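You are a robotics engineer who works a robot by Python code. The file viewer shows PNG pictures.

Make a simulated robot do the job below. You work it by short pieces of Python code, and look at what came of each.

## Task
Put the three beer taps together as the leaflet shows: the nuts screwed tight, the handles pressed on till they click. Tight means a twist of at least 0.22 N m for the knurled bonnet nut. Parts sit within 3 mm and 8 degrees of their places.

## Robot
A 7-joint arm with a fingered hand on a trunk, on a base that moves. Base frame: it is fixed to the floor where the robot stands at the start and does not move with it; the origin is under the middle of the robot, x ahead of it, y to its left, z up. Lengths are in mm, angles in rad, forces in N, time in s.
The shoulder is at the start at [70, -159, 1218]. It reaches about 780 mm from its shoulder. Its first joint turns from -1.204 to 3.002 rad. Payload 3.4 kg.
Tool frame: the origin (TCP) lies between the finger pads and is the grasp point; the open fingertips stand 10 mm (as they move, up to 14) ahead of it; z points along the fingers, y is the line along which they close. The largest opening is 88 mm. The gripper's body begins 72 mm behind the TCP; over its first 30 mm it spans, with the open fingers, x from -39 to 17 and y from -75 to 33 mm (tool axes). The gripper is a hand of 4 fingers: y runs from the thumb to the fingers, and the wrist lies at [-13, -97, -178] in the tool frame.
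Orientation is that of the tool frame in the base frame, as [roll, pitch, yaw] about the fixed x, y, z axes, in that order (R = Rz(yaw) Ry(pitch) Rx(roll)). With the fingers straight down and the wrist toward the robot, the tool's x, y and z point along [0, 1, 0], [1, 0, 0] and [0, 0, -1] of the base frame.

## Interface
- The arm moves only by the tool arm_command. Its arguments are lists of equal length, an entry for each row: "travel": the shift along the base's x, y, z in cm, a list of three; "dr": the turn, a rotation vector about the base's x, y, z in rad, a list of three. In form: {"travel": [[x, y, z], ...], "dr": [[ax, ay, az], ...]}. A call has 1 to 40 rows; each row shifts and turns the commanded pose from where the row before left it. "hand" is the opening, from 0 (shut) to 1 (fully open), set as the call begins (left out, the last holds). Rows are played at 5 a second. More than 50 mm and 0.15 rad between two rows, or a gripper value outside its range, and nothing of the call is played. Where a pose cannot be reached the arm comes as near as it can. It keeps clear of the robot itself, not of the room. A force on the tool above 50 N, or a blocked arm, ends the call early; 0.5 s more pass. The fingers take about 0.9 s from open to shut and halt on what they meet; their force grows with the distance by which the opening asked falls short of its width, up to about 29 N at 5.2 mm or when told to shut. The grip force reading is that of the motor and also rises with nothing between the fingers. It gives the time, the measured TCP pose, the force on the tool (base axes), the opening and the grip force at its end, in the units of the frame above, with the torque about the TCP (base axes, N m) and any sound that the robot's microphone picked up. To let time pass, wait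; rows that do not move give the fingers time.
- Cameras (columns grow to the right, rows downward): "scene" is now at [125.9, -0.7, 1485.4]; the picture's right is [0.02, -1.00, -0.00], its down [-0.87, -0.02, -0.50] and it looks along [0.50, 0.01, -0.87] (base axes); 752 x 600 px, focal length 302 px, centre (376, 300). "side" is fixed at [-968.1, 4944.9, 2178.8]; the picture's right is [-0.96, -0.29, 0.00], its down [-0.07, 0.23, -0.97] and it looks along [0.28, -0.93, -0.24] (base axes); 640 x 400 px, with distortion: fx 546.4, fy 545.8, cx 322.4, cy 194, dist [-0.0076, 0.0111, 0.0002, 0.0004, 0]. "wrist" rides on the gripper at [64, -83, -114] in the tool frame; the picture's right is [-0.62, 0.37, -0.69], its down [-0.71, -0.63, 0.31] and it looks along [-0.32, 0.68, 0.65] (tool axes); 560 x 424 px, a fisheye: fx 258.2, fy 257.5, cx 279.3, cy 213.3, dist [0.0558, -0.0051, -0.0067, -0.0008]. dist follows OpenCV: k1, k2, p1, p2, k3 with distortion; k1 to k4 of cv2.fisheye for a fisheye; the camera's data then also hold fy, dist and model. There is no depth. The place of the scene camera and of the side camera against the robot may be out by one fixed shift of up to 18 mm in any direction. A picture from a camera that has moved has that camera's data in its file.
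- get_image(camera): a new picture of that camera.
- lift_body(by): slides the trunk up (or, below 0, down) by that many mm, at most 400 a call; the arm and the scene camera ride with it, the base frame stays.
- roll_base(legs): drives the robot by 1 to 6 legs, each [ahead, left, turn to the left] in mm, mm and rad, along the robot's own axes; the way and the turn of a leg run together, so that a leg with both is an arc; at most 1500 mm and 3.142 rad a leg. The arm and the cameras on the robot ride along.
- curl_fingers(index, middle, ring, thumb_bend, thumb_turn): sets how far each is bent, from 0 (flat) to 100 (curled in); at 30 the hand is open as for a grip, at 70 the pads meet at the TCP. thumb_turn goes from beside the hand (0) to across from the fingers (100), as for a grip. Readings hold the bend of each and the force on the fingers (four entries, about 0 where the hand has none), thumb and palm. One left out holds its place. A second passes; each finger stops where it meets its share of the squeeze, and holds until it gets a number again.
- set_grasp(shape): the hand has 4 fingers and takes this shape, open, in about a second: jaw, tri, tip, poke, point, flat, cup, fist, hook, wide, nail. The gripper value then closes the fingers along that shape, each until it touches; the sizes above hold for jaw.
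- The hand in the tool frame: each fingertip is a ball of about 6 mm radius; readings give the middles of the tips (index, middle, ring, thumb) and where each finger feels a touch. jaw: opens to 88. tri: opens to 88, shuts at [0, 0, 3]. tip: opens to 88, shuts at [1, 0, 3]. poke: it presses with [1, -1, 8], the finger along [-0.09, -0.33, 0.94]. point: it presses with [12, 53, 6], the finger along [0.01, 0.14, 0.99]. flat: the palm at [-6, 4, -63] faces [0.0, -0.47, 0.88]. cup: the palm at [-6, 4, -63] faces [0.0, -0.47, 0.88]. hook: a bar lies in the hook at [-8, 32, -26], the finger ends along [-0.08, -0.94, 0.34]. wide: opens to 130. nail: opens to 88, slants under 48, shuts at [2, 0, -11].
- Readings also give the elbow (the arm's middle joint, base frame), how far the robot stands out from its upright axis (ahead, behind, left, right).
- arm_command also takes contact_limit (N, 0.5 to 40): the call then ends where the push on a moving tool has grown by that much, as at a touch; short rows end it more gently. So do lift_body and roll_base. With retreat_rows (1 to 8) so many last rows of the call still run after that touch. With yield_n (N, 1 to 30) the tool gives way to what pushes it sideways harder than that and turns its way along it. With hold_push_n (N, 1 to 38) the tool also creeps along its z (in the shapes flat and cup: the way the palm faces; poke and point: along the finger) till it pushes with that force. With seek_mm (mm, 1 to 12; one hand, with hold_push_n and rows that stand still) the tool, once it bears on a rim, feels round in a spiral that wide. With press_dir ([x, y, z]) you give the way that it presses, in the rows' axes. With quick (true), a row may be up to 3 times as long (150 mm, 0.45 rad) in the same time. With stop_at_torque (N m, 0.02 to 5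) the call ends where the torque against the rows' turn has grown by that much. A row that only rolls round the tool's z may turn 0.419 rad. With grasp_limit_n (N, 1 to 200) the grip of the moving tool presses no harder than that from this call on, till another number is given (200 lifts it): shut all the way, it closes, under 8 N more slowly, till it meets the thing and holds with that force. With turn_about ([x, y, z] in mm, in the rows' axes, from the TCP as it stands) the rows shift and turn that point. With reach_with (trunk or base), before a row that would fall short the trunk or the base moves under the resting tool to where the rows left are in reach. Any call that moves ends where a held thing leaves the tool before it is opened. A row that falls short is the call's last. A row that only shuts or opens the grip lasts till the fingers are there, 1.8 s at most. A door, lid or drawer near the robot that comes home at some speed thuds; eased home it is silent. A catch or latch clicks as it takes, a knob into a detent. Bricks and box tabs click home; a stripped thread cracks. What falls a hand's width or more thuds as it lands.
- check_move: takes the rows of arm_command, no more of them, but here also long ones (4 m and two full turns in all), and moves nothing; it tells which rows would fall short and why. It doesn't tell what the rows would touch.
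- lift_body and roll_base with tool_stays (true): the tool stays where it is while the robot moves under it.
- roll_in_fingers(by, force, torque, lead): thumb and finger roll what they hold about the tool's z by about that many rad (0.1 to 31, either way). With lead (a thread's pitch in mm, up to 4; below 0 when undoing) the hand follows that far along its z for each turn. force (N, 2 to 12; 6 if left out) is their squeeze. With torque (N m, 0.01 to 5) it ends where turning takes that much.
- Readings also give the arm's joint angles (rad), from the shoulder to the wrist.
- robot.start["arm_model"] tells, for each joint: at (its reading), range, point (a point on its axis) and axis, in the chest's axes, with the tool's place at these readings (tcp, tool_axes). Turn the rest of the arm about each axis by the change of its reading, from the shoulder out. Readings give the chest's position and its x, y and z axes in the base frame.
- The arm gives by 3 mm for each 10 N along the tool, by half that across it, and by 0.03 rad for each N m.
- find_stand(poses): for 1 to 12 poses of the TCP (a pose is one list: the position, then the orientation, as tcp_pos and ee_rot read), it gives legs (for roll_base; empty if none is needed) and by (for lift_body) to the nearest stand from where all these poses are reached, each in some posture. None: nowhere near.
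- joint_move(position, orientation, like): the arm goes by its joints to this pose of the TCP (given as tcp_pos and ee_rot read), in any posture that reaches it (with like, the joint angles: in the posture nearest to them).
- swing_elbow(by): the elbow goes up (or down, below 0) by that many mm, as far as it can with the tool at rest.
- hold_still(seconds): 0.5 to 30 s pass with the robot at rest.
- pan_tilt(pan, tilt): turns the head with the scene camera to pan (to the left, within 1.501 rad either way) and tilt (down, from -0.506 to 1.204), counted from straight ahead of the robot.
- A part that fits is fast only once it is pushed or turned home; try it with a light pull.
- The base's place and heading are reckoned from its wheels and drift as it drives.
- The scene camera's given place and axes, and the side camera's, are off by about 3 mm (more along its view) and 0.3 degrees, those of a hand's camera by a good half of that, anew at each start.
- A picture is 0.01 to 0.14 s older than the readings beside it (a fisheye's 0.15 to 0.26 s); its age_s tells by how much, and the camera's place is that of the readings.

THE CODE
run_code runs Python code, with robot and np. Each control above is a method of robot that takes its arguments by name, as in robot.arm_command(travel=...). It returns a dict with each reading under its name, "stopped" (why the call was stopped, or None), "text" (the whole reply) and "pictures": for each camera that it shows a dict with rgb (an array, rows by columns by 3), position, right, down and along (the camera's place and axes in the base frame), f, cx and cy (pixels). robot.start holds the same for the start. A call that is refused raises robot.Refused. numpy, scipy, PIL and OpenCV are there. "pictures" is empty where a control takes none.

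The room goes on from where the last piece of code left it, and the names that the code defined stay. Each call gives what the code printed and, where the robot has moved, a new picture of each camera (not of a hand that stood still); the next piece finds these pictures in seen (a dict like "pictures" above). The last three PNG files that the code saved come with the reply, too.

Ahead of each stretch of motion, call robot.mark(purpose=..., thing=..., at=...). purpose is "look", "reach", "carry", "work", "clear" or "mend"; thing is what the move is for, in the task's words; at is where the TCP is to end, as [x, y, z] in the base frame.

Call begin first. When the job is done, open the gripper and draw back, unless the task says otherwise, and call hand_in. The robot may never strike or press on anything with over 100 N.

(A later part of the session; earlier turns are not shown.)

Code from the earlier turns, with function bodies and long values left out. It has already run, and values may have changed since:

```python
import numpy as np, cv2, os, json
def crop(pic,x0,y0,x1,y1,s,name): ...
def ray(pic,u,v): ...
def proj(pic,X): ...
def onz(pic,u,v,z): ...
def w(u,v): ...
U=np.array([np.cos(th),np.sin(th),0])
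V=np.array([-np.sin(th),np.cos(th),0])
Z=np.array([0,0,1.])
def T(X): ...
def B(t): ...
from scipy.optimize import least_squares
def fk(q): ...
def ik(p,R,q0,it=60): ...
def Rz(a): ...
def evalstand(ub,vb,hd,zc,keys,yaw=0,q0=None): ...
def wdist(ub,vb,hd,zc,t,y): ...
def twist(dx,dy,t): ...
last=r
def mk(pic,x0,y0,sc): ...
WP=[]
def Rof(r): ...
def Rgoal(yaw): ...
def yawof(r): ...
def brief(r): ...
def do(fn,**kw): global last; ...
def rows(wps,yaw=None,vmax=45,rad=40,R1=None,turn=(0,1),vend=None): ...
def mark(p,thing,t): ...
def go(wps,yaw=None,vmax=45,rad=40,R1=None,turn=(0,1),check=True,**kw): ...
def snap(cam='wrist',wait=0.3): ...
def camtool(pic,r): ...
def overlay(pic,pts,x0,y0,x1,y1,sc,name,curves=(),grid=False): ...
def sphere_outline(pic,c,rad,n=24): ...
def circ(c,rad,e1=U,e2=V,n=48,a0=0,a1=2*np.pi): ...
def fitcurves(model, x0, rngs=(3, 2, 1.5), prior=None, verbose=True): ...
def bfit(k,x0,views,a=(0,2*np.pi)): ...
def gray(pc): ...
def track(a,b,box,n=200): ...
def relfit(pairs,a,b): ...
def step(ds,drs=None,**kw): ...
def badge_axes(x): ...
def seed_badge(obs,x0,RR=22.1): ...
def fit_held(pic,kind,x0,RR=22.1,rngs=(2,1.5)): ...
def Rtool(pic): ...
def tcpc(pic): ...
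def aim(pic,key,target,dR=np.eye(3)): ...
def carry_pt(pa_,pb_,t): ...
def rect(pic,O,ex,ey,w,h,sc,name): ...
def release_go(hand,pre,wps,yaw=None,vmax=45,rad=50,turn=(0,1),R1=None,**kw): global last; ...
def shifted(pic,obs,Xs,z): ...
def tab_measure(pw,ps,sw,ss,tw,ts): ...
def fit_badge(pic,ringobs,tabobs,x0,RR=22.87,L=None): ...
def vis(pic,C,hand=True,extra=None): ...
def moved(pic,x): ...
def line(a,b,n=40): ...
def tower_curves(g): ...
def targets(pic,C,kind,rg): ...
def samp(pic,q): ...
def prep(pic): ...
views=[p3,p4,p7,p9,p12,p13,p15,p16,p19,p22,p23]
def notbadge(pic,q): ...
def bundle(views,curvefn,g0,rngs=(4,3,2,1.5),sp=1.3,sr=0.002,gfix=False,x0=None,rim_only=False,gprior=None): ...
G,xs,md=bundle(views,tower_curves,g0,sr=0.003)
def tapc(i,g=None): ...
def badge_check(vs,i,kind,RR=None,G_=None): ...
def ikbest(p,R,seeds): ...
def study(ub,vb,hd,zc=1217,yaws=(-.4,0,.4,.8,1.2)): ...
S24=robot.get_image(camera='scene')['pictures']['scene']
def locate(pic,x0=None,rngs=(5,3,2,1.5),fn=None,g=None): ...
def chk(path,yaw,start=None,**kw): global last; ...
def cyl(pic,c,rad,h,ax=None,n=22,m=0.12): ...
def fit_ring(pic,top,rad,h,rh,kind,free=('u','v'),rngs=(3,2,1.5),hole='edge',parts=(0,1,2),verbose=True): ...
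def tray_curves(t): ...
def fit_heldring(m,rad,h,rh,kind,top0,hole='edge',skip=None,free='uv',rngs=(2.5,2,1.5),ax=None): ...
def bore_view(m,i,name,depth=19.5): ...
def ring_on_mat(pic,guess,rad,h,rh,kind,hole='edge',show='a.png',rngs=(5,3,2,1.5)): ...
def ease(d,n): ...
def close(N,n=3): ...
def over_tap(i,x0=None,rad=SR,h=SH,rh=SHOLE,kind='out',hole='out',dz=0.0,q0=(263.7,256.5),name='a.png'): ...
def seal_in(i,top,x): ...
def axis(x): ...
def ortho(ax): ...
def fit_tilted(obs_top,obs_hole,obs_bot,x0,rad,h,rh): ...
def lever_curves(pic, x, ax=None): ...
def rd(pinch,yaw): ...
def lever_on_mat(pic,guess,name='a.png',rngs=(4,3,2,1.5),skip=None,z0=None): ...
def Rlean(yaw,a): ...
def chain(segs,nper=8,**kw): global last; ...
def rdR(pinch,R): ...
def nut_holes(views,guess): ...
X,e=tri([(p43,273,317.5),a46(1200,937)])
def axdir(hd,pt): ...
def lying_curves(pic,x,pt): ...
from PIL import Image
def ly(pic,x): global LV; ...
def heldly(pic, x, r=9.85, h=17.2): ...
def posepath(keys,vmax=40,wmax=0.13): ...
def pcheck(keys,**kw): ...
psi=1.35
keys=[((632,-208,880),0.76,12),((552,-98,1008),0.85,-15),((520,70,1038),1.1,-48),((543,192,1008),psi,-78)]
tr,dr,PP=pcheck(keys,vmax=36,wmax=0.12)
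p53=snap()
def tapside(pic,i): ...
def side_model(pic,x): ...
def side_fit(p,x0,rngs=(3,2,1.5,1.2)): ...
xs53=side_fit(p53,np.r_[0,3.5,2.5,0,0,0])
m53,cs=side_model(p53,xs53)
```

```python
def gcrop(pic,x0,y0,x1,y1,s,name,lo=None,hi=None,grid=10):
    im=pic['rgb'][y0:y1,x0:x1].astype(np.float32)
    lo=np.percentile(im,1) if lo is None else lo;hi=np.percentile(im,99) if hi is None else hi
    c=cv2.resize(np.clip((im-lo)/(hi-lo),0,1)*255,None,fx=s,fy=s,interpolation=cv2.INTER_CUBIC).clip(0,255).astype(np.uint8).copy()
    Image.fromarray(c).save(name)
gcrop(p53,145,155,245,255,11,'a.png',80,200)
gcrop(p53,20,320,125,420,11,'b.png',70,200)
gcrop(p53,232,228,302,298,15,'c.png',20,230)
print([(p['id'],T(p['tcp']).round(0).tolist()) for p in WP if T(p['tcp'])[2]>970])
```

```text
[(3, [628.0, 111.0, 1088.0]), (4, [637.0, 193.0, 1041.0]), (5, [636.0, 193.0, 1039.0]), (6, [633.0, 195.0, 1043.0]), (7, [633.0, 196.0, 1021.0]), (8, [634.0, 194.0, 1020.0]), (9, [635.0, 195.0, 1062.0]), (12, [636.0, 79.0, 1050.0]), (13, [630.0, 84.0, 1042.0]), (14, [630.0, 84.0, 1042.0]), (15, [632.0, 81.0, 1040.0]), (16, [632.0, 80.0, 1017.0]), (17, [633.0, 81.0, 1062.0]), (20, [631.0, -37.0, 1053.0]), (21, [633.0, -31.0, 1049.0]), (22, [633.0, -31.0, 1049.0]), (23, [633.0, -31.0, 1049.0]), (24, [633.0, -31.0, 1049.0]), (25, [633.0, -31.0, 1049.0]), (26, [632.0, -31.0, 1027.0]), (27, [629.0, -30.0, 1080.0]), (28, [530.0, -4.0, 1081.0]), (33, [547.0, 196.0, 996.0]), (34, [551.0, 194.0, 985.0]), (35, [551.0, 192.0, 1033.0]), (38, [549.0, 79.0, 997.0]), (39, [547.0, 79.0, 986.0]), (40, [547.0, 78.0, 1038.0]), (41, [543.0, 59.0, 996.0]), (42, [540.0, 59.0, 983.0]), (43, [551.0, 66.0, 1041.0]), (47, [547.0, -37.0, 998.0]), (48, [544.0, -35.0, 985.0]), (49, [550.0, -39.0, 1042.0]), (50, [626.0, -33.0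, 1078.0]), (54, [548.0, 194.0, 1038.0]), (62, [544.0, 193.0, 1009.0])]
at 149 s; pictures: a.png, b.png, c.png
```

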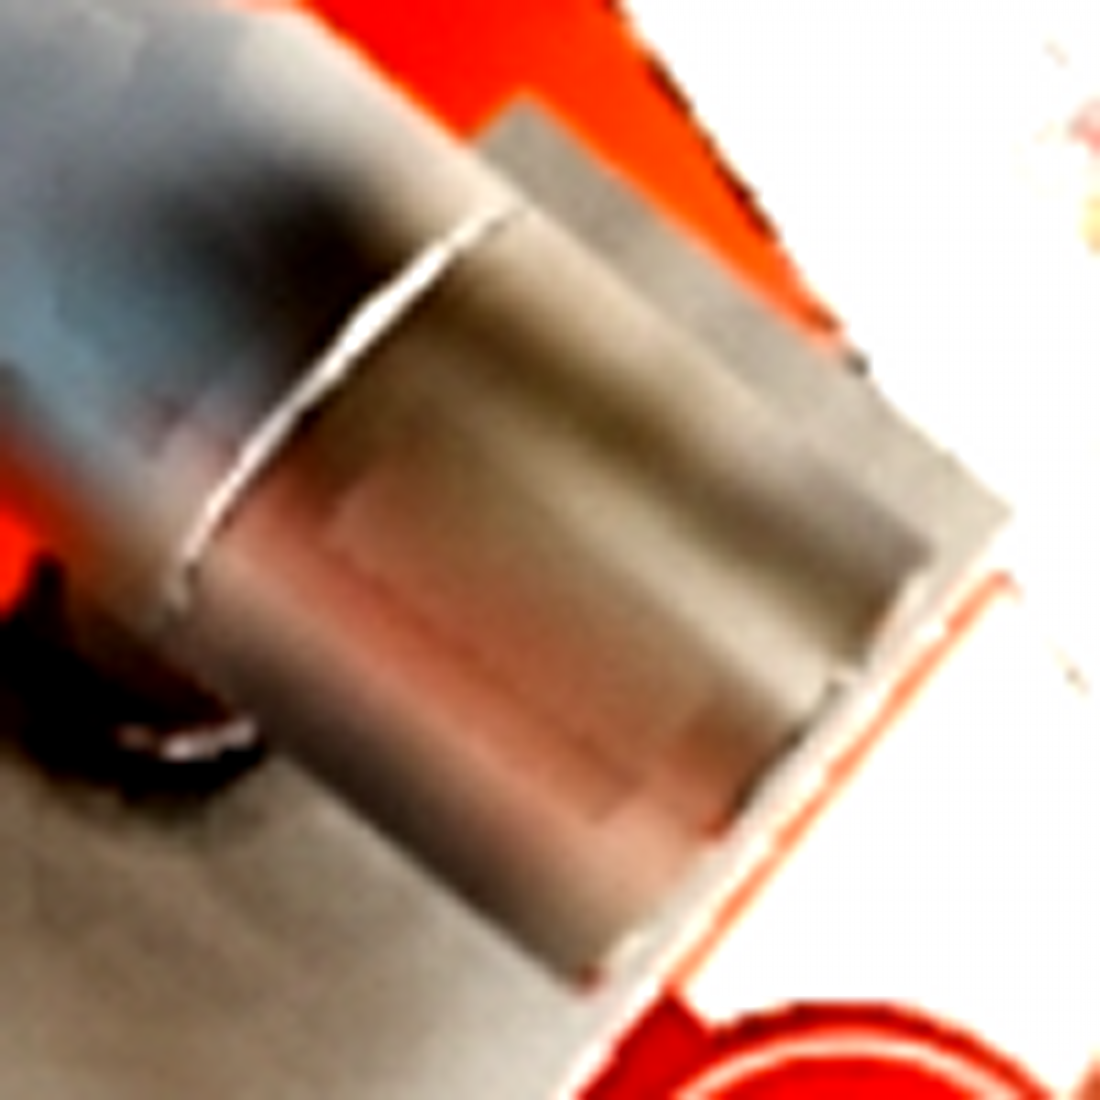

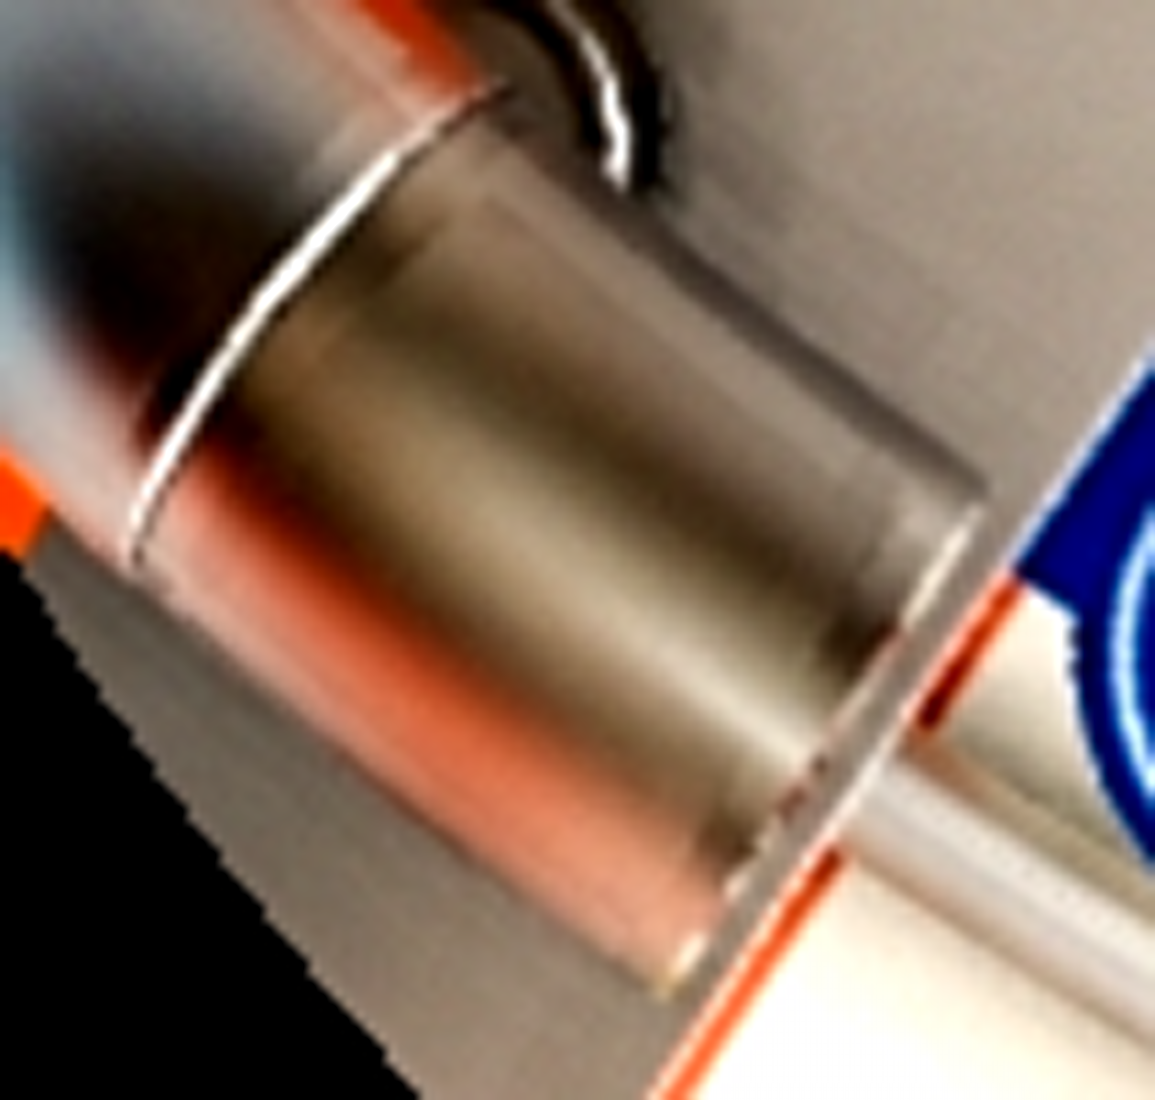

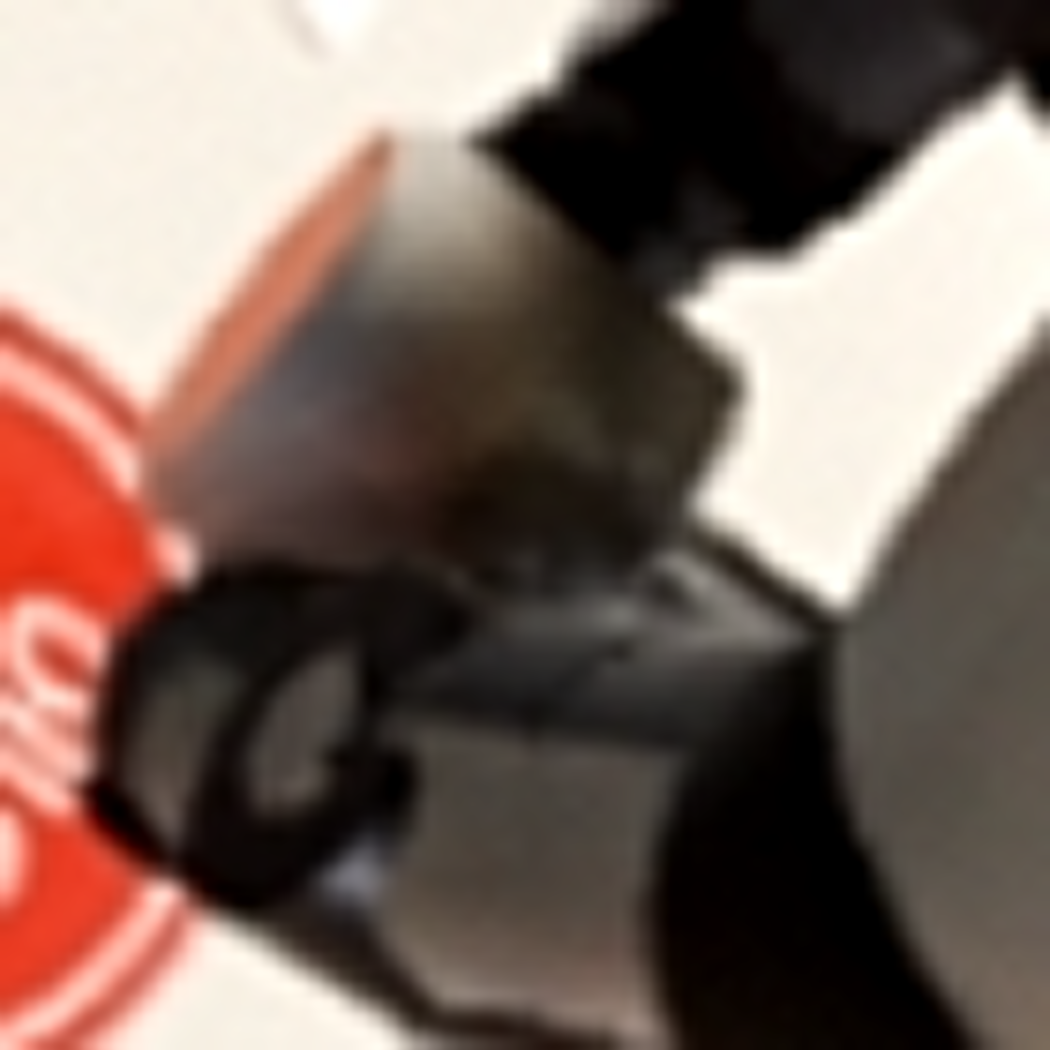

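```python
px=lambda x0,y0,s,P:(np.array(P,float)+.5)/s-.5+[x0,y0]
obs=np.r_[px(145,155,11,[(940,548),(588,997),(525,208),(165,632)]),px(20,320,11,[(992,495),(665,1000),(505,90),(130,575)]),px(145,155,11,[(1015,510)])]
def pts_side(m,r,dz):
    o=[]
    for i in (1,2):
        c=B(tapc(i));d=m['position']-c;d[2]=0;D=np.linalg.norm(d);d/=D;s_=np.cross(Z,d);a=np.arccos(r/D)
        if s_@V<0:s_=-s_
        for z in (0,dz):
            for sg in (1,-1): o.append(c+r*(np.cos(a)*d+sg*np.sin(a)*s_)-z*Z)
    O=B(G[:3]);eu=Rz(G[3])@U;ev=Rz(G[3])@V
    o.append(O+G[7]*Z+G[8]*eu+G[10]*ev)
    return np.array(o)
for sr in (0.002,0.006,0.02):
    def res(x):
        m=moved(p53,x[:6]);return np.r_[(proj(m,pts_side(m,x[6],x[7]))-obs).ravel()/0.4,x[:3]/5,x[3:6]/sr]
    so=least_squares(res,np.r_[0,3,2,0,0,0,15.5,31]);m=moved(p53,so.x[:6])
    print(sr,so.x[:3],T(so.x[3:6])*1000,so.x[6:],'pinch',tcpc(m),'res',(so.fun[:18]*.4).round(1))
    if sr==0.006: m53=m;xs53=so.x
prep(m53);c=tcpc(m53)+3*T(Rtool(m53)[:,2]);print('ball mid',c)
def heldup(pic,x,r=9.85,h=17.2):
    b=B(x[:3]);ax=B([x[3],x[4],1]);ax/=np.linalg.norm(ax);d=pic['position']-b;d=d-(d@ax)*ax;d/=np.linalg.norm(d);s_=np.cross(ax,d)
    if s_@V<0:s_=-s_
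    return [line(b+1.5*ax+r*s_,b+(h-1.5)*ax+r*s_,10),circ(b,r-.2,d,s_,14,-1.3,1.3),circ(b,r-.2,d,s_,14,1.8,4.4),circ(b+h*ax,r-.2,d,s_,8,.4,1.3),line(b+(h+2)*ax+4*s_,b+(h+8)*ax+4*s_,8),line(b+.5*ax-r*s_,b+3*ax-r*s_,4)]
yt=T(Rtool(m53)[:,1])
x=fitcurves(lambda x:[(m53,C,'edge') for C in heldup(m53,x)],np.r_[c-[0,0,10],0,0],rngs=(3,2,1.5),prior=lambda x:np.r_[((x[:3]+10*np.array([x[3],x[4],1]))-c)@yt*1.0+1.1,np.array([x[3],x[4],1])@yt*3])
xl53=x;print('foot bottom',x[:3],'tilt deg',np.degrees(x[3:]),'tap',tapc(1),'rel tool',Rtool(m53).T@B(x[:3]+10*np.array([x[3],x[4],1])-tcpc(m53)))
overlay(m53,[B(c)],232,228,302,298,15,'a.png',heldup(m53,x))
```

```text
0.002 [-2.96  2.45  1.31] [-0.71 -1.01  3.5 ] [15.52 30.22] pinch [ 542.25  197.15 1009.69] res [ 0.   0.6 -0.2 -0.5 -0.2 -0.3 -0.6  0.6  0.2 -0.6 -0.1 -0.1 -0.4  0.4  0.4  0.1  1.3 -0.5]
0.006 [-2.87  0.99  0.92] [-0.62 -3.64 11.91] [15.51 30.19] pinch [ 541.77  196.88 1009.68] res [ 0.1  0.6 -0.1 -0.7 -0.  -0.2 -0.3  0.5  0.3 -0.6 -0.1  0.1 -0.5  0.3  0.2  0.1  0.7 -0.1]
0.02 [-2.8   0.19  0.71] [-0.47 -5.05 16.49] [15.5  30.17] pinch [ 541.52  196.72 1009.68] res [ 0.   0.6 -0.  -0.8  0.1 -0.2 -0.2  0.4  0.3 -0.6 -0.1  0.1 -0.5  0.2  0.2  0.1  0.3  0.1]
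ball mid [ 544.65  196.27 1009.08]
fit [544.04 197.91 999.5   -0.05  -0.01] med px 0.12
foot bottom [544.04 197.91 999.5 ] tilt deg [-2.99 -0.85] tap [548.28 196.66 974.22] rel tool [-0.13  1.22  1.53]
at 149 s; pictures: a.png
```

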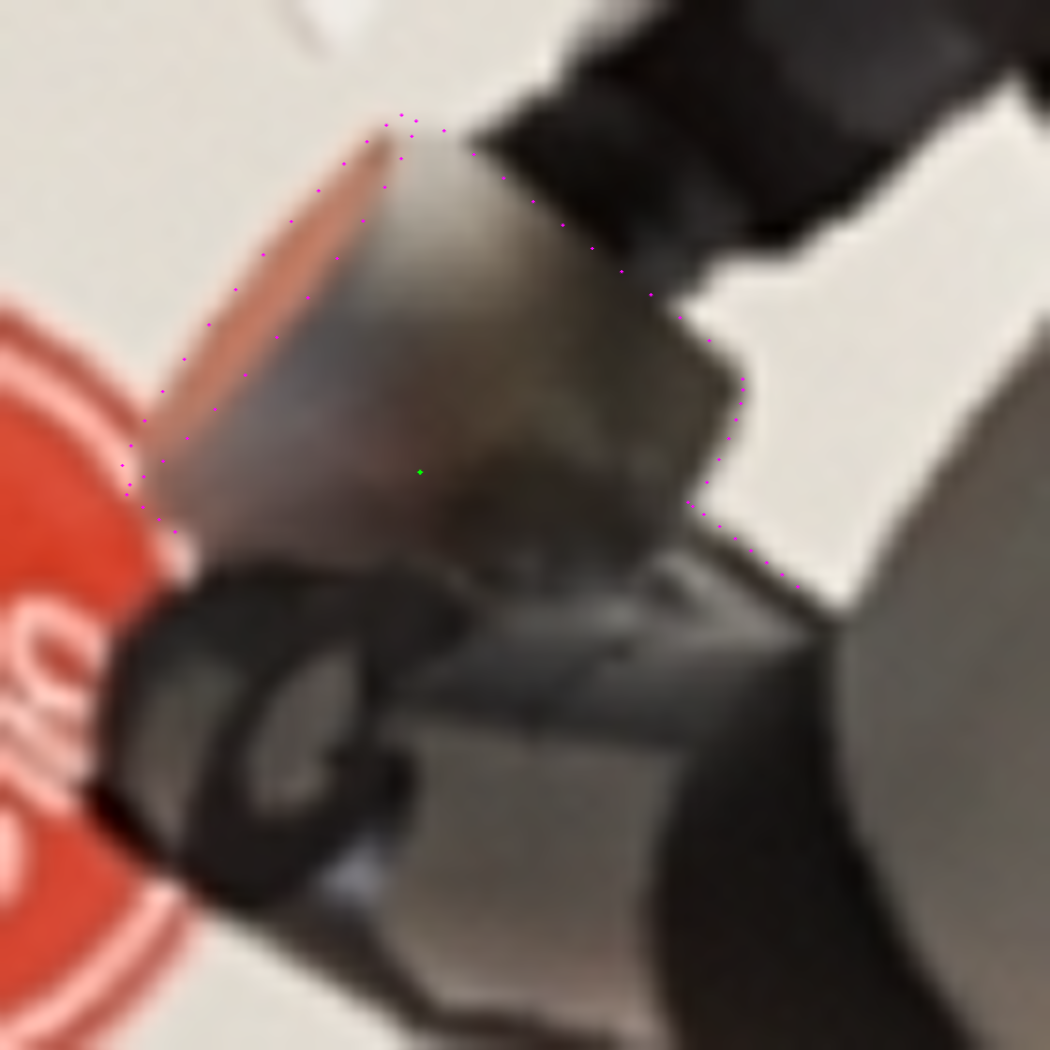

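```python
vs=[]
for i in (28,35,40,49,54,33,38,47):
    try:
        m,x=locate(WP[i],np.r_[0,1.5,0,0,0,0]);vs.append(m)
    except Exception as e: print(i,e)
for i,m in enumerate(vs):
    print(m['id'],[proj(m,B(tapc(k)+[83,0,39])).round(0).tolist() for k in (1,2)])
sc0=seen['scene']
print(T(sc0['position']),T(S24['position']))
ms,xs_=locate(S24,None,rngs=(3,2,1.5))
overlay(ms,[B(tapc(1))],270,195,390,305,9,'a.png',[c for c,k in tower_curves(G)])
m2=moved(sc0,xs_)
b=xl53[:3];ax=np.array([xl53[3],xl53[4],1])
overlay(m2,[B(b+17*ax),B(b+56*ax)],270,195,350,275,13,'b.png',[c for c,k in tower_curves(G)])
```

```text
view corr [ 0.19  3.38 -1.03] [-4.05  1.11  4.31] med 0.27
view corr [-0.41  1.02 -1.72] [0.17 0.57 1.13] med 0.27
view corr [ 1.03  1.32 -3.33] [ 0.45 -0.1   0.43] med 0.27
view corr [ 0.28  0.9  -0.32] [ 1.49 -0.84  2.2 ] med 0.29
view corr [-2.12  2.87  0.24] [-2.13 -1.36  2.25] med 0.28
view corr [ 0.98  2.07 -0.48] [ 0.38 -0.94  0.47] med 0.39
view corr [ 0.17  1.96 -0.26] [0.83 0.34 2.08] med 0.35
view corr [-0.29  0.36  2.18] [-0.15 -1.7  -0.14] med 0.37
28 [[177.0, 61.0], [231.0, 147.0]]
35 [[320.0, 309.0], [283.0, 452.0]]
40 [[338.0, 213.0], [319.0, 313.0]]
49 [[341.0, 152.0], [331.0, 211.0]]
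54 [[309.0, 230.0], [349.0, 340.0]]
33 [[358.0, 312.0], [326.0, 473.0]]
38 [[366.0, 202.0], [355.0, 311.0]]
47 [[368.0, 140.0], [366.0, 201.0]]
[ 245.52  -79.04 1484.8 ] [ 244.82  -81.33 1485.7 ]
view corr [0. 0. 0.] [0. 0. 0.] med 0.00
at 149 s; pictures: a.png, b.png
```

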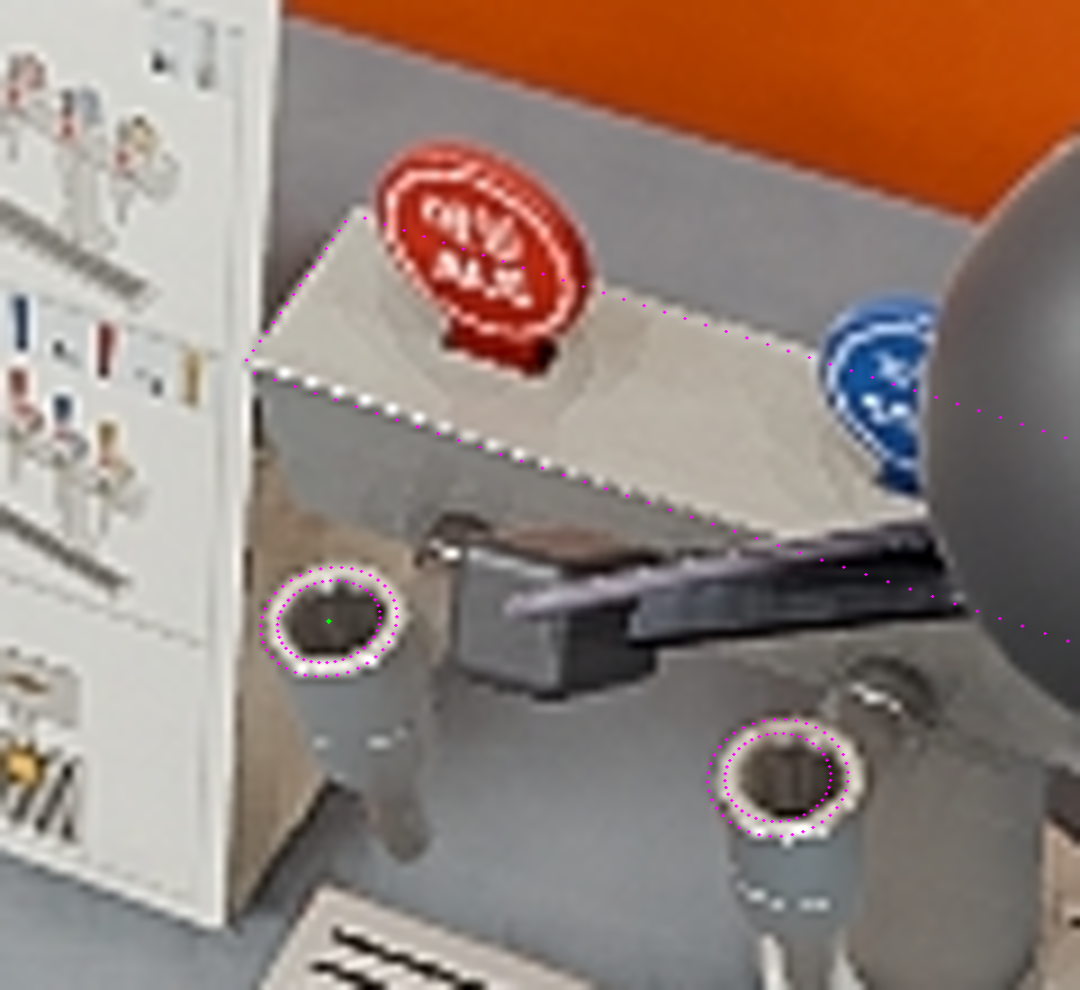

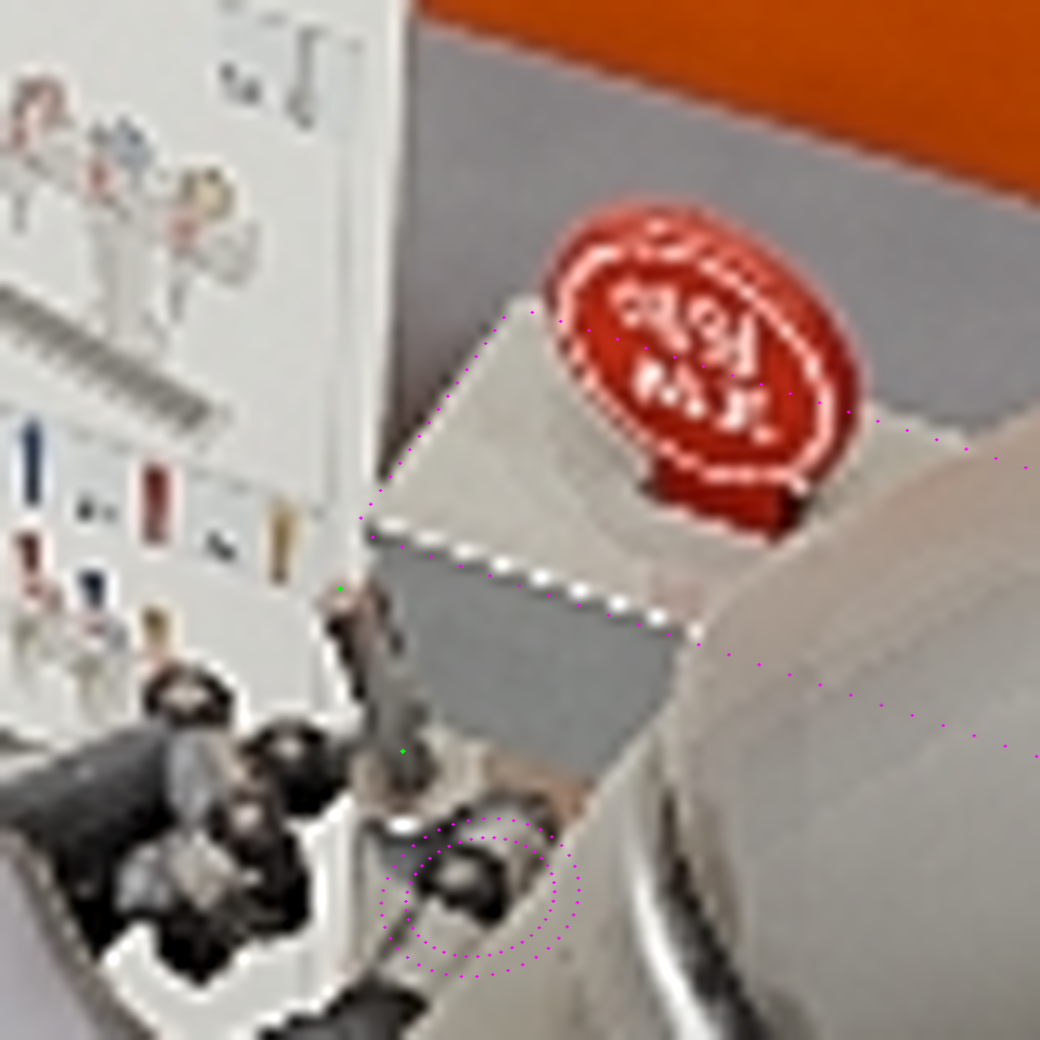

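```python
V_={m['id']:m for m in vs}
xb1=badge_check([V_[28],V_[49],V_[47],V_[40]],1,'bright')
xb2=badge_check([V_[28],V_[49],V_[47]],2,'bright')
def bring(x,a0=0,a1=2*np.pi,n=50):
    c,eu,ev,ez=badge_axes(np.r_[x[:3],0,x[3],x[4]]);return circ(c,x[5],ev,ez,n,a0,a1)
ims=[]
for k in (28,49,47,40):
    m=V_[k];q=proj(m,B(xb1[:3])).astype(int);overlay(m,[],max(q[0]-50,0),max(q[1]-40,0),max(q[0]-50,0)+110,max(q[1]-40,0)+140,4,'t.png',[bring(xb1),bring(xb2)]);ims.append(np.array(Image.open('t.png')))
Image.fromarray(np.hstack(ims)).save('a.png')
overlay(m53,[],100,230,270,424,6,'b.png',[bring(xb1),bring(xb2)])
```

```text
badge 1 face centre rel slot axis/tap top [-12.4   -8.59  47.23] lean,yaw deg 3.633363035335603 -0.11861138574562585 R 21.566622270661274
badge 2 face centre rel slot axis/tap top [-6.29 -2.15 44.64] lean,yaw deg -6.6834549665808956 17.1600404178365 R 23.60278808026129
at 149 s; pictures: t.png, a.png, b.png
```

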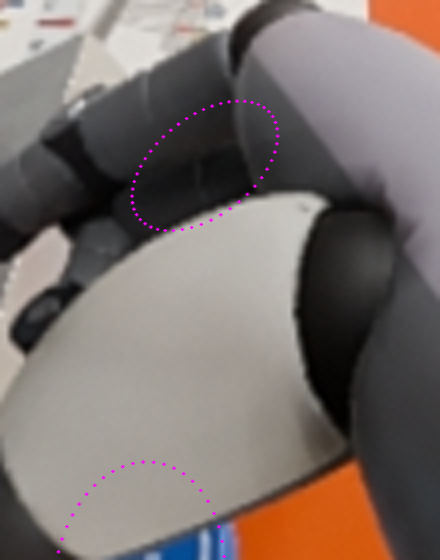

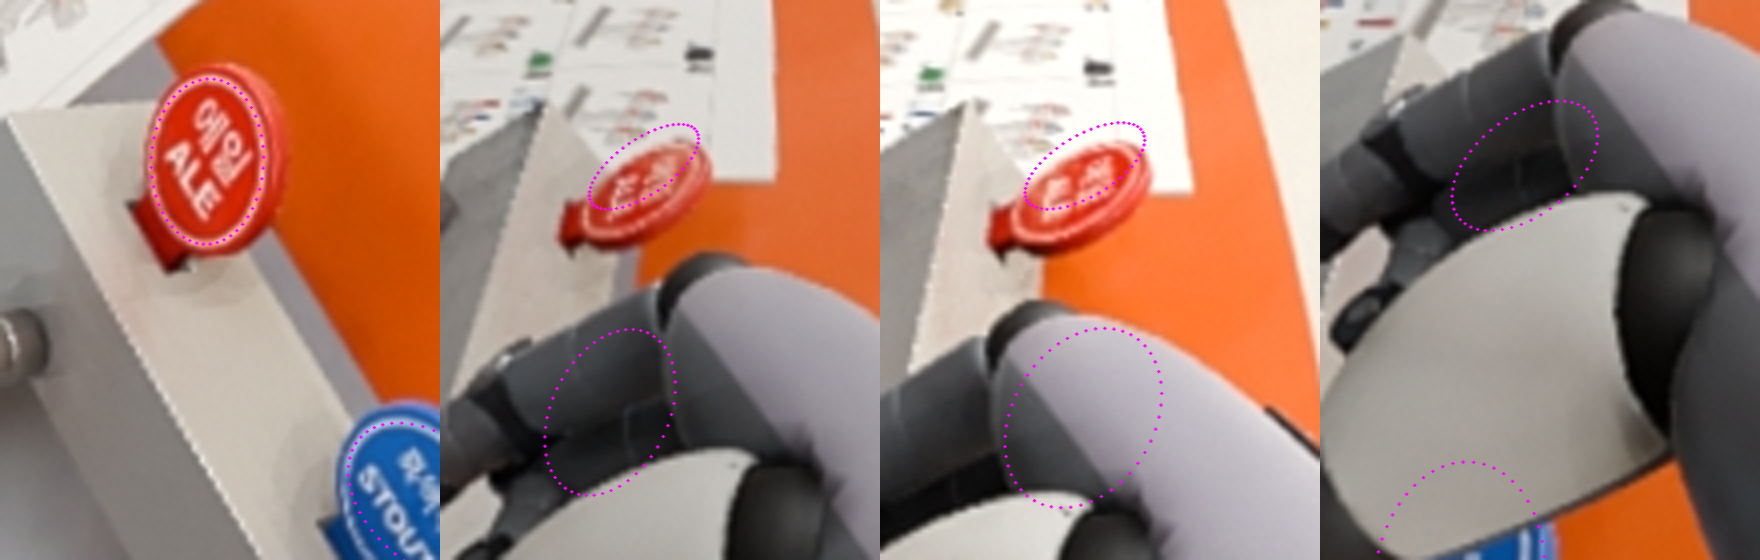

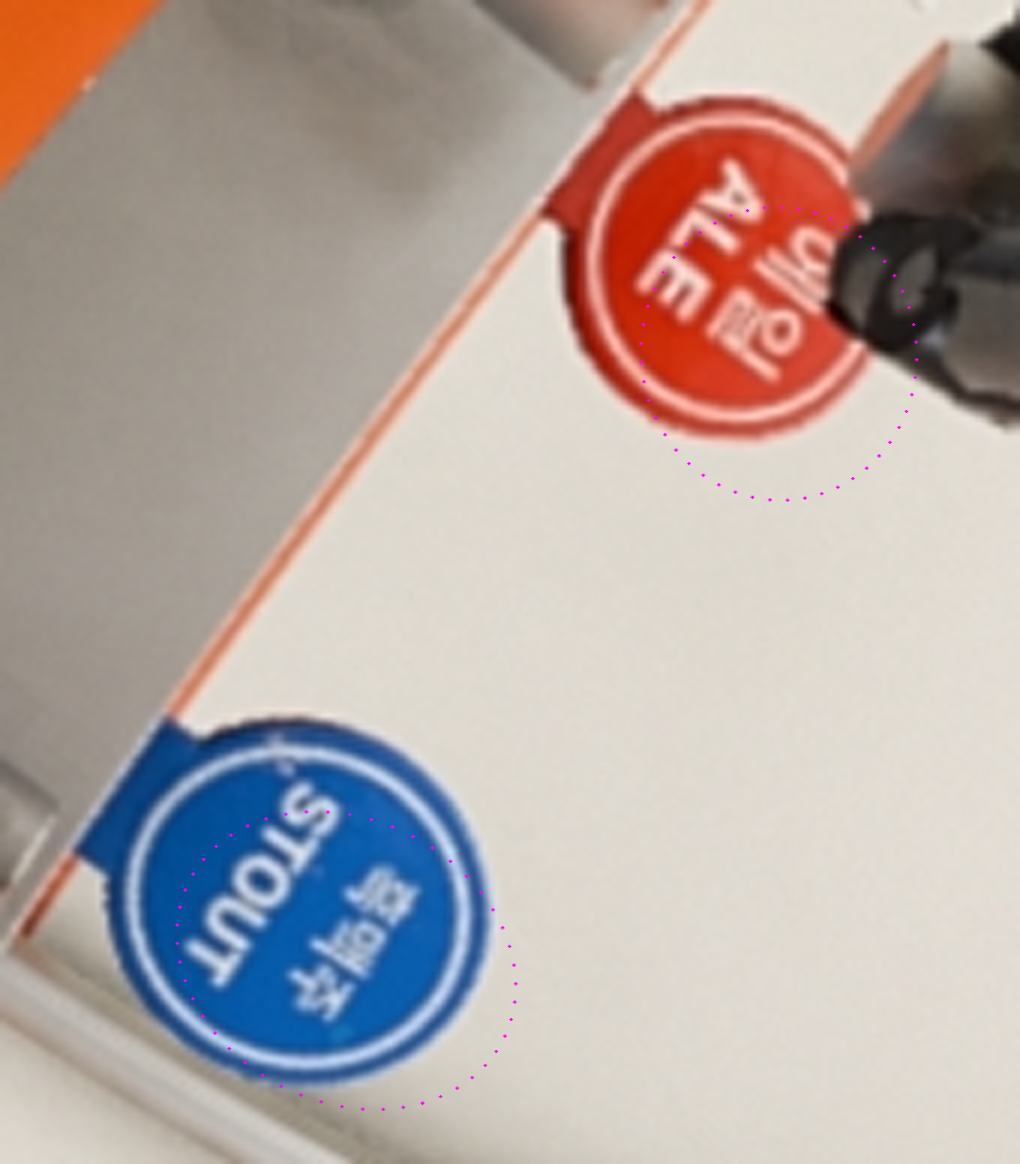

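```python
def ringfit(m,x0,a0=0,a1=2*np.pi):
    return fitcurves(lambda x:[(m,bring(np.r_[x,x0[3:]],a0,a1),'bright')],x0[:3],rngs=(3,2,1.5,1),verbose=False)
c1=T(ray(m53,222.3,274.0)) if False else None
def initb(m,q,u):
    d=T(ray(m,*q));o=T(m['position']);return o+d*(u-o[0])/d[0]
r1=ringfit(m53,np.r_[initb(m53,(222.3,274.3),632),0.06,G[3],22.6]);r2=ringfit(m53,np.r_[initb(m53,(149.3,380.7),628),0,G[3],22.6])
print(r1-tapc(1),r2-tapc(2))
def ringobs(m,x,rg=1.5,mask=None):
    C=bring(x,n=48)[:-1];q=proj(m,C);tn=np.roll(q,-1,0)-np.roll(q,1,0);tn/=np.linalg.norm(tn,axis=1)[:,None];nm=np.stack([tn[:,1],-tn[:,0]],1)
    ss=np.arange(-rg,rg+.01,.05);pr=samp(m,q[:,None]+ss[None,:,None]*nm[:,None])[...,1];j=pr.argmax(1);ok=(j>0)&(j<len(ss)-1)
    return q+ss[j][:,None]*nm,nm,ok
X=np.r_[xs53,r1,0.06,r2,0,22.6]
views=[(None,1),(None,2),(28,1),(28,2),(49,1),(47,1)]
def unpack(X): return moved(p53,X[:6]),{1:np.r_[X[8:12],G[3],X[16]],2:np.r_[X[12:16],G[3],X[16]]}
for rg in (3,2,1.5,1.2):
    m,bs=unpack(X);ob=[ringobs(m if v is None else V_[v],bs[k],rg) for v,k in views]
    def res(X):
        m,bs=unpack(X);o=[(proj(m,pts_side(m,X[6],X[7]))-obs).ravel()/0.4,X[:3]/5,X[3:6]/0.005,[(X[9]-(tapc(1)[1]-1.3))/1.5,(X[13]-(tapc(2)[1]-1.3))/1.5]]
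        for (v,k),(t,nm,ok) in zip(views,ob):
            e=np.sum((proj(m if v is None else V_[v],bring(bs[k],n=48)[:-1])-t)*nm,1)*ok/0.3;o.append(np.sign(e)*np.sqrt(np.log1p(e*e))*0.5)
        return np.concatenate(o)
    so=least_squares(res,X);X=so.x
m,bs=unpack(X);print(X[:3],T(X[3:6])*1000,X[6:8],bs[1][:3]-tapc(1),bs[2][:3]-tapc(2),X[11],X[15],X[16]);print('pinch',tcpc(m),(so.fun[:18]*.4).round(1))
m53b=m;BS=bs;X53=X
ims=[]
for k in (28,49,47):
    m=V_[k];q=proj(m,B(bs[1][:3])).astype(int);overlay(m,[],max(q[0]-50,0),max(q[1]-40,0),max(q[0]-50,0)+130,max(q[1]-40,0)+160,4,'t.png',[bring(bs[1]),bring(bs[2])]);ims.append(np.array(Image.open('t.png')))
Image.fromarray(np.hstack(ims)).save('a.png')
overlay(m53b,[],100,230,270,424,6,'b.png',[bring(bs[1]),bring(bs[2])])
```

```text
Traceback (most recent call last):
  File "code107", line 6, in <module>
    r1=ringfit(m53,np.r_[initb(m53,(222.3,274.3),632),0.06,G[3],22.6]);r2=ringfit(m53,np.r_[initb(m53,(149.3,380.7),628),0,G[3],22.6])
                         ~~~~~^^^^^^^^^^^^^^^^^^^^^^^
  File "code107", line 5, in initb
    d=T(ray(m,*q));o=T(m['position']);return o+d*(u-o[0])/d[0]
  File "code4", line 4, in T
    def T(X): X=np.array(X,float); return np.array([X@U,X@V,X[2]])
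                                                            ~^^^
IndexError: index 2 is out of bounds for axis 0 with size 2
at 149 s; pictures: none, as the robot has not moved
```

```python
def initb(m,q,u):
    o=T(m['position']);d=T(onz(m,*q,o[2]+50))-o;return o+d*(u-o[0])/d[0]
r1=ringfit(m53,np.r_[initb(m53,(222.3,274.3),632),0.06,G[3],22.6]);r2=ringfit(m53,np.r_[initb(m53,(149.3,380.7),628),0,G[3],22.6])
print(r1-tapc(1),r2-tapc(2))
def ringobs(m,x,rg=1.5,mask=None):
    C=bring(x,n=48)[:-1];q=proj(m,C);tn=np.roll(q,-1,0)-np.roll(q,1,0);tn/=np.linalg.norm(tn,axis=1)[:,None];nm=np.stack([tn[:,1],-tn[:,0]],1)
    ss=np.arange(-rg,rg+.01,.05);pr=samp(m,q[:,None]+ss[None,:,None]*nm[:,None])[...,1];j=pr.argmax(1);ok=(j>0)&(j<len(ss)-1)
    return q+ss[j][:,None]*nm,nm,ok
X=np.r_[xs53,r1,0.06,r2,0,22.6]
views=[(None,1),(None,2),(28,1),(28,2),(49,1),(47,1)]
def unpack(X): return moved(p53,X[:6]),{1:np.r_[X[8:12],G[3],X[16]],2:np.r_[X[12:16],G[3],X[16]]}
for rg in (3,2,1.5,1.2):
    m,bs=unpack(X);ob=[ringobs(m if v is None else V_[v],bs[k],rg) for v,k in views]
    def res(X):
        m,bs=unpack(X);o=[(proj(m,pts_side(m,X[6],X[7]))-obs).ravel()/0.4,X[:3]/5,X[3:6]/0.005,[(X[9]-(tapc(1)[1]-1.3))/1.5,(X[13]-(tapc(2)[1]-1.3))/1.5]]
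        for (v,k),(t,nm,ok) in zip(views,ob):
            e=np.sum((proj(m if v is None else V_[v],bring(bs[k],n=48)[:-1])-t)*nm,1)*ok/0.3;o.append(np.sign(e)*np.sqrt(np.log1p(e*e))*0.5)
        return np.concatenate(o)
    so=least_squares(res,X);X=so.x
m,bs=unpack(X);print(X[:3],T(X[3:6])*1000,X[6:8],bs[1][:3]-tapc(1),bs[2][:3]-tapc(2),X[11],X[15],X[16]);print('pinch',tcpc(m),(so.fun[:18]*.4).round(1))
m53b=m;BS=bs;X53=X
ims=[]
for k in (28,49,47):
    m=V_[k];q=proj(m,B(bs[1][:3])).astype(int);overlay(m,[],max(q[0]-50,0),max(q[1]-40,0),max(q[0]-50,0)+130,max(q[1]-40,0)+160,4,'t.png',[bring(bs[1]),bring(bs[2])]);ims.append(np.array(Image.open('t.png')))
Image.fromarray(np.hstack(ims)).save('a.png')
overlay(m53b,[],100,230,270,424,6,'b.png',[bring(bs[1]),bring(bs[2])])
```

```text
[80.51 -1.54 35.85] [79.79 -0.06 35.57]
[-2.89  1.47  1.23] [-0.52 -1.46  9.12] [15.51 30.21] [84.5  -0.84 36.27] [82.17 -0.88 35.82] 0.06484781853709211 0.005199595976013872 22.909500420327486
pinch [ 541.99  196.96 1009.68] [ 0.1  0.6 -0.1 -0.6 -0.1 -0.3 -0.4  0.5  0.3 -0.6 -0.1  0.  -0.4  0.3  0.3  0.1  1.  -0.2]
at 149 s; pictures: t.png, a.png, b.png
```

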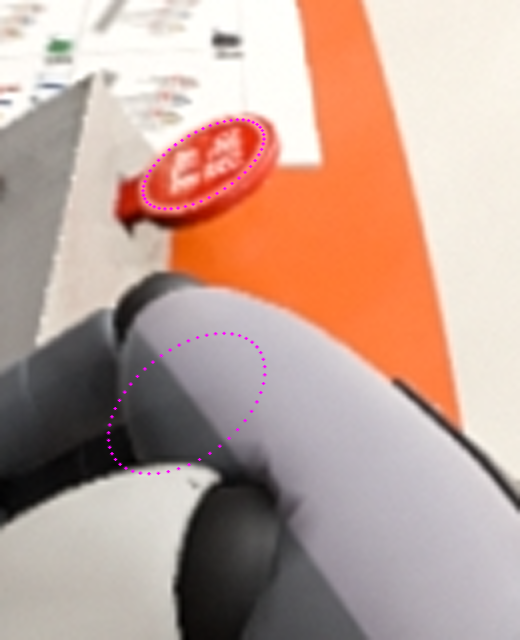

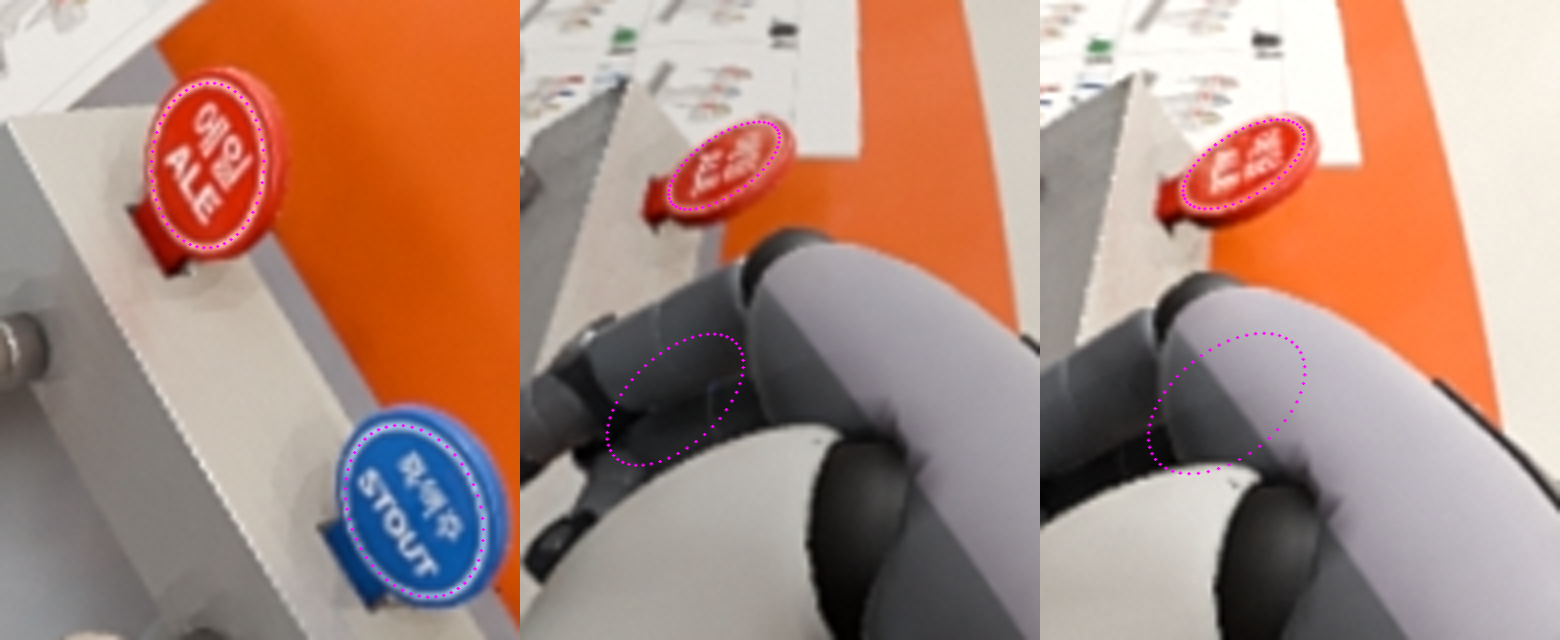

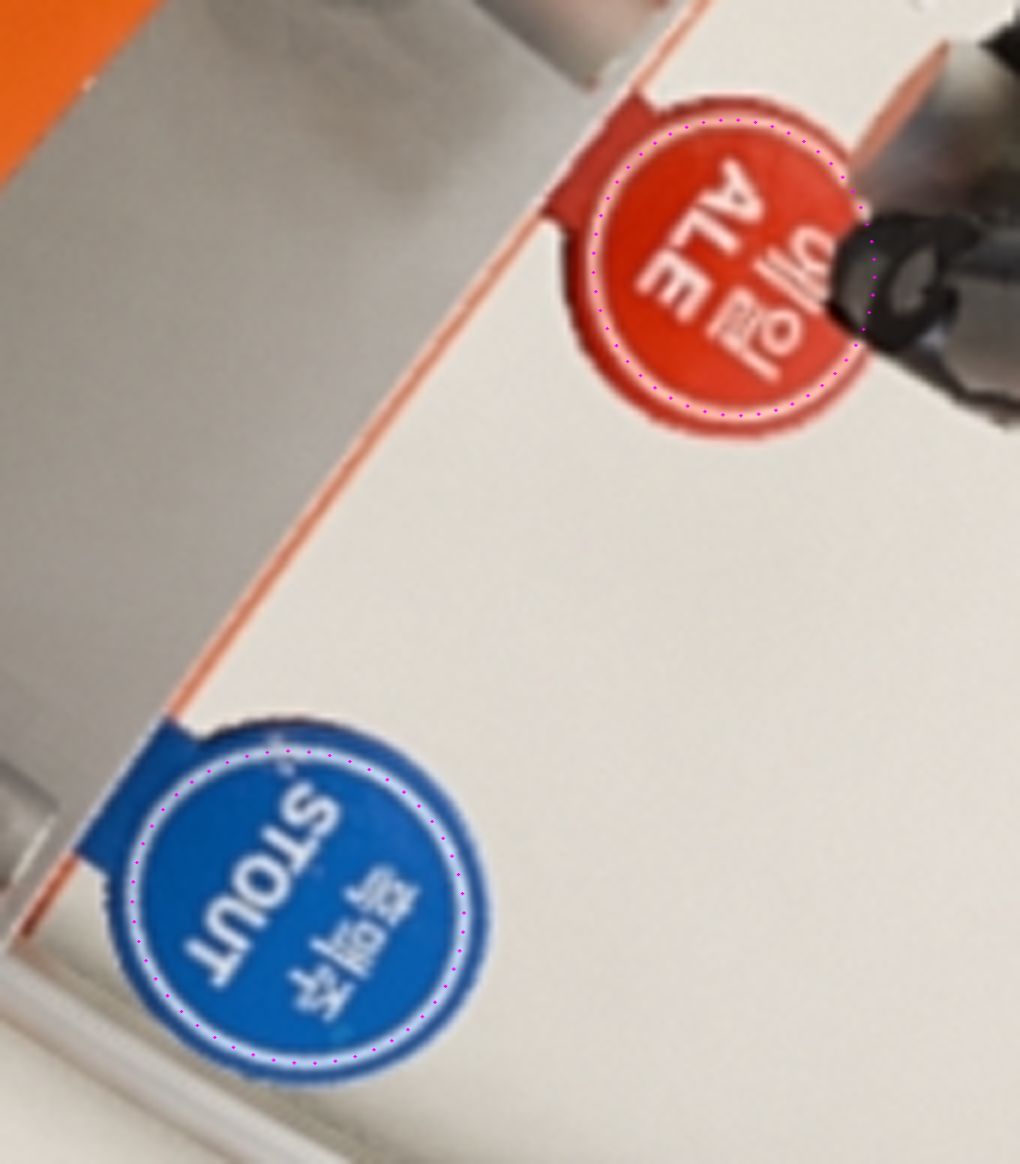

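```python
def side2(pic,x):
    m=moved(pic,x);cs=[(m,bring(BS[2]),'bright'),(m,bring(BS[1],n=50),'bright')]
    for i in (1,2):
        c=B(tapc(i));d=m['position']-c;d[2]=0;D=np.linalg.norm(d);d/=D;s_=np.cross(Z,d);r=15.5;a=np.arccos(r/D)
        if s_@V<0:s_=-s_
        cs.append((m,circ(c-30.0*Z,r,d,s_,14,-1.0,1.0),'bright'))
        for sg in(1,-1):
            e=c+r*(np.cos(a)*d+sg*np.sin(a)*s_);cs.append((m,line(e-1.5*Z,e-(9 if (i,sg)==(1,1) else 20)*Z,14),'edge'))
    return cs
def side_fit(p,x0,rngs=(3,2,1.5,1.2)):
    prep(p);x=fitcurves(lambda x:side2(p,x),x0,rngs=rngs,prior=lambda x:np.r_[(x[:3]-x0[:3])/6,(x[3:]-x0[3:])/0.008]);return moved(p,x),x
def foot_fit(m):
    prep(m);Rt=Rtool(m);c=tcpc(m)+T(Rt@np.array([-.13,1.22,1.53]));yt=T(Rt[:,1])
    x=fitcurves(lambda x:[(m,C,'edge') for C in heldup(m,x)],np.r_[c-[0,0,10],0,0],rngs=(3,2,1.5),prior=lambda x:np.r_[((x[:3]+10*np.array([x[3],x[4],1]))-c)@yt*1.0,np.array([x[3],x[4],1])@yt*3])
    print('foot bottom',x[:3],'tilt deg',np.degrees(x[3:]),'to tap',tapc(1)-x[:3]);return x
m,x=side_fit(p53,X53[:6]);print(tcpc(m));foot_fit(m)
d=np.array([4.4,-1.4,-21.0]);w=Rof(last)[:,1]*np.radians(2.5)
mark('carry','lever 1',T(last['tcp_pos'])+d)
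E=ease(d,4);step(E,[(w*np.linalg.norm(e)/np.linalg.norm(d)).tolist() for e in E],contact_limit=2)
p54=snap();m54,x54=side_fit(p54,X53[:6],rngs=(4,3,2,1.5,1.2));print(tcpc(m54));xl=foot_fit(m54)
overlay(m54,[B(tapc(1))],170,180,310,320,8,'a.png',[c for _,c,k in side2(p54,x54)]+heldup(m54,xl))
gcrop(p54,190,190,300,300,10,'b.png',30,230)
```

```text
fit [-3.46  0.98  2.06 -0.    0.    0.01] med px 0.10
[ 541.47  196.76 1009.94]
fit [543.75 197.82 999.78  -0.05  -0.01] med px 0.12
foot bottom [543.75 197.82 999.78] tilt deg [-2.63 -0.81] to tap [  4.52  -1.16 -25.56]
t150.1 T [546.97 191.76 986.5 ] yaw 1.572 tilt [0.946, -0.211] F [ 0.56  0.46 -0.2 ] M [0.03, 0.0, 0.03] open 14.6 grip 7.8 [7.2, 0.1, 0.0, 0.1, 7.1, 0.0] stop: None
   | touch: [[0.9, 7.8, 2.0], -, -, [1.1, -10.6, 1.9]]
   | joints allow a turn about the tool's z of: [0.524, -0.873]
fit [-1.11  1.91  4.65 -0.01  0.01 -0.  ] med px 0.02
[549.71 195.82 987.55]
fit [551.1  196.95 977.2    0.    -0.03] med px 0.08
foot bottom [551.1  196.95 977.2 ] tilt deg [ 0.1  -1.64] to tap [-2.82 -0.29 -2.98]
at 150 s; pictures: scene, wrist, side, a.png, b.png
```

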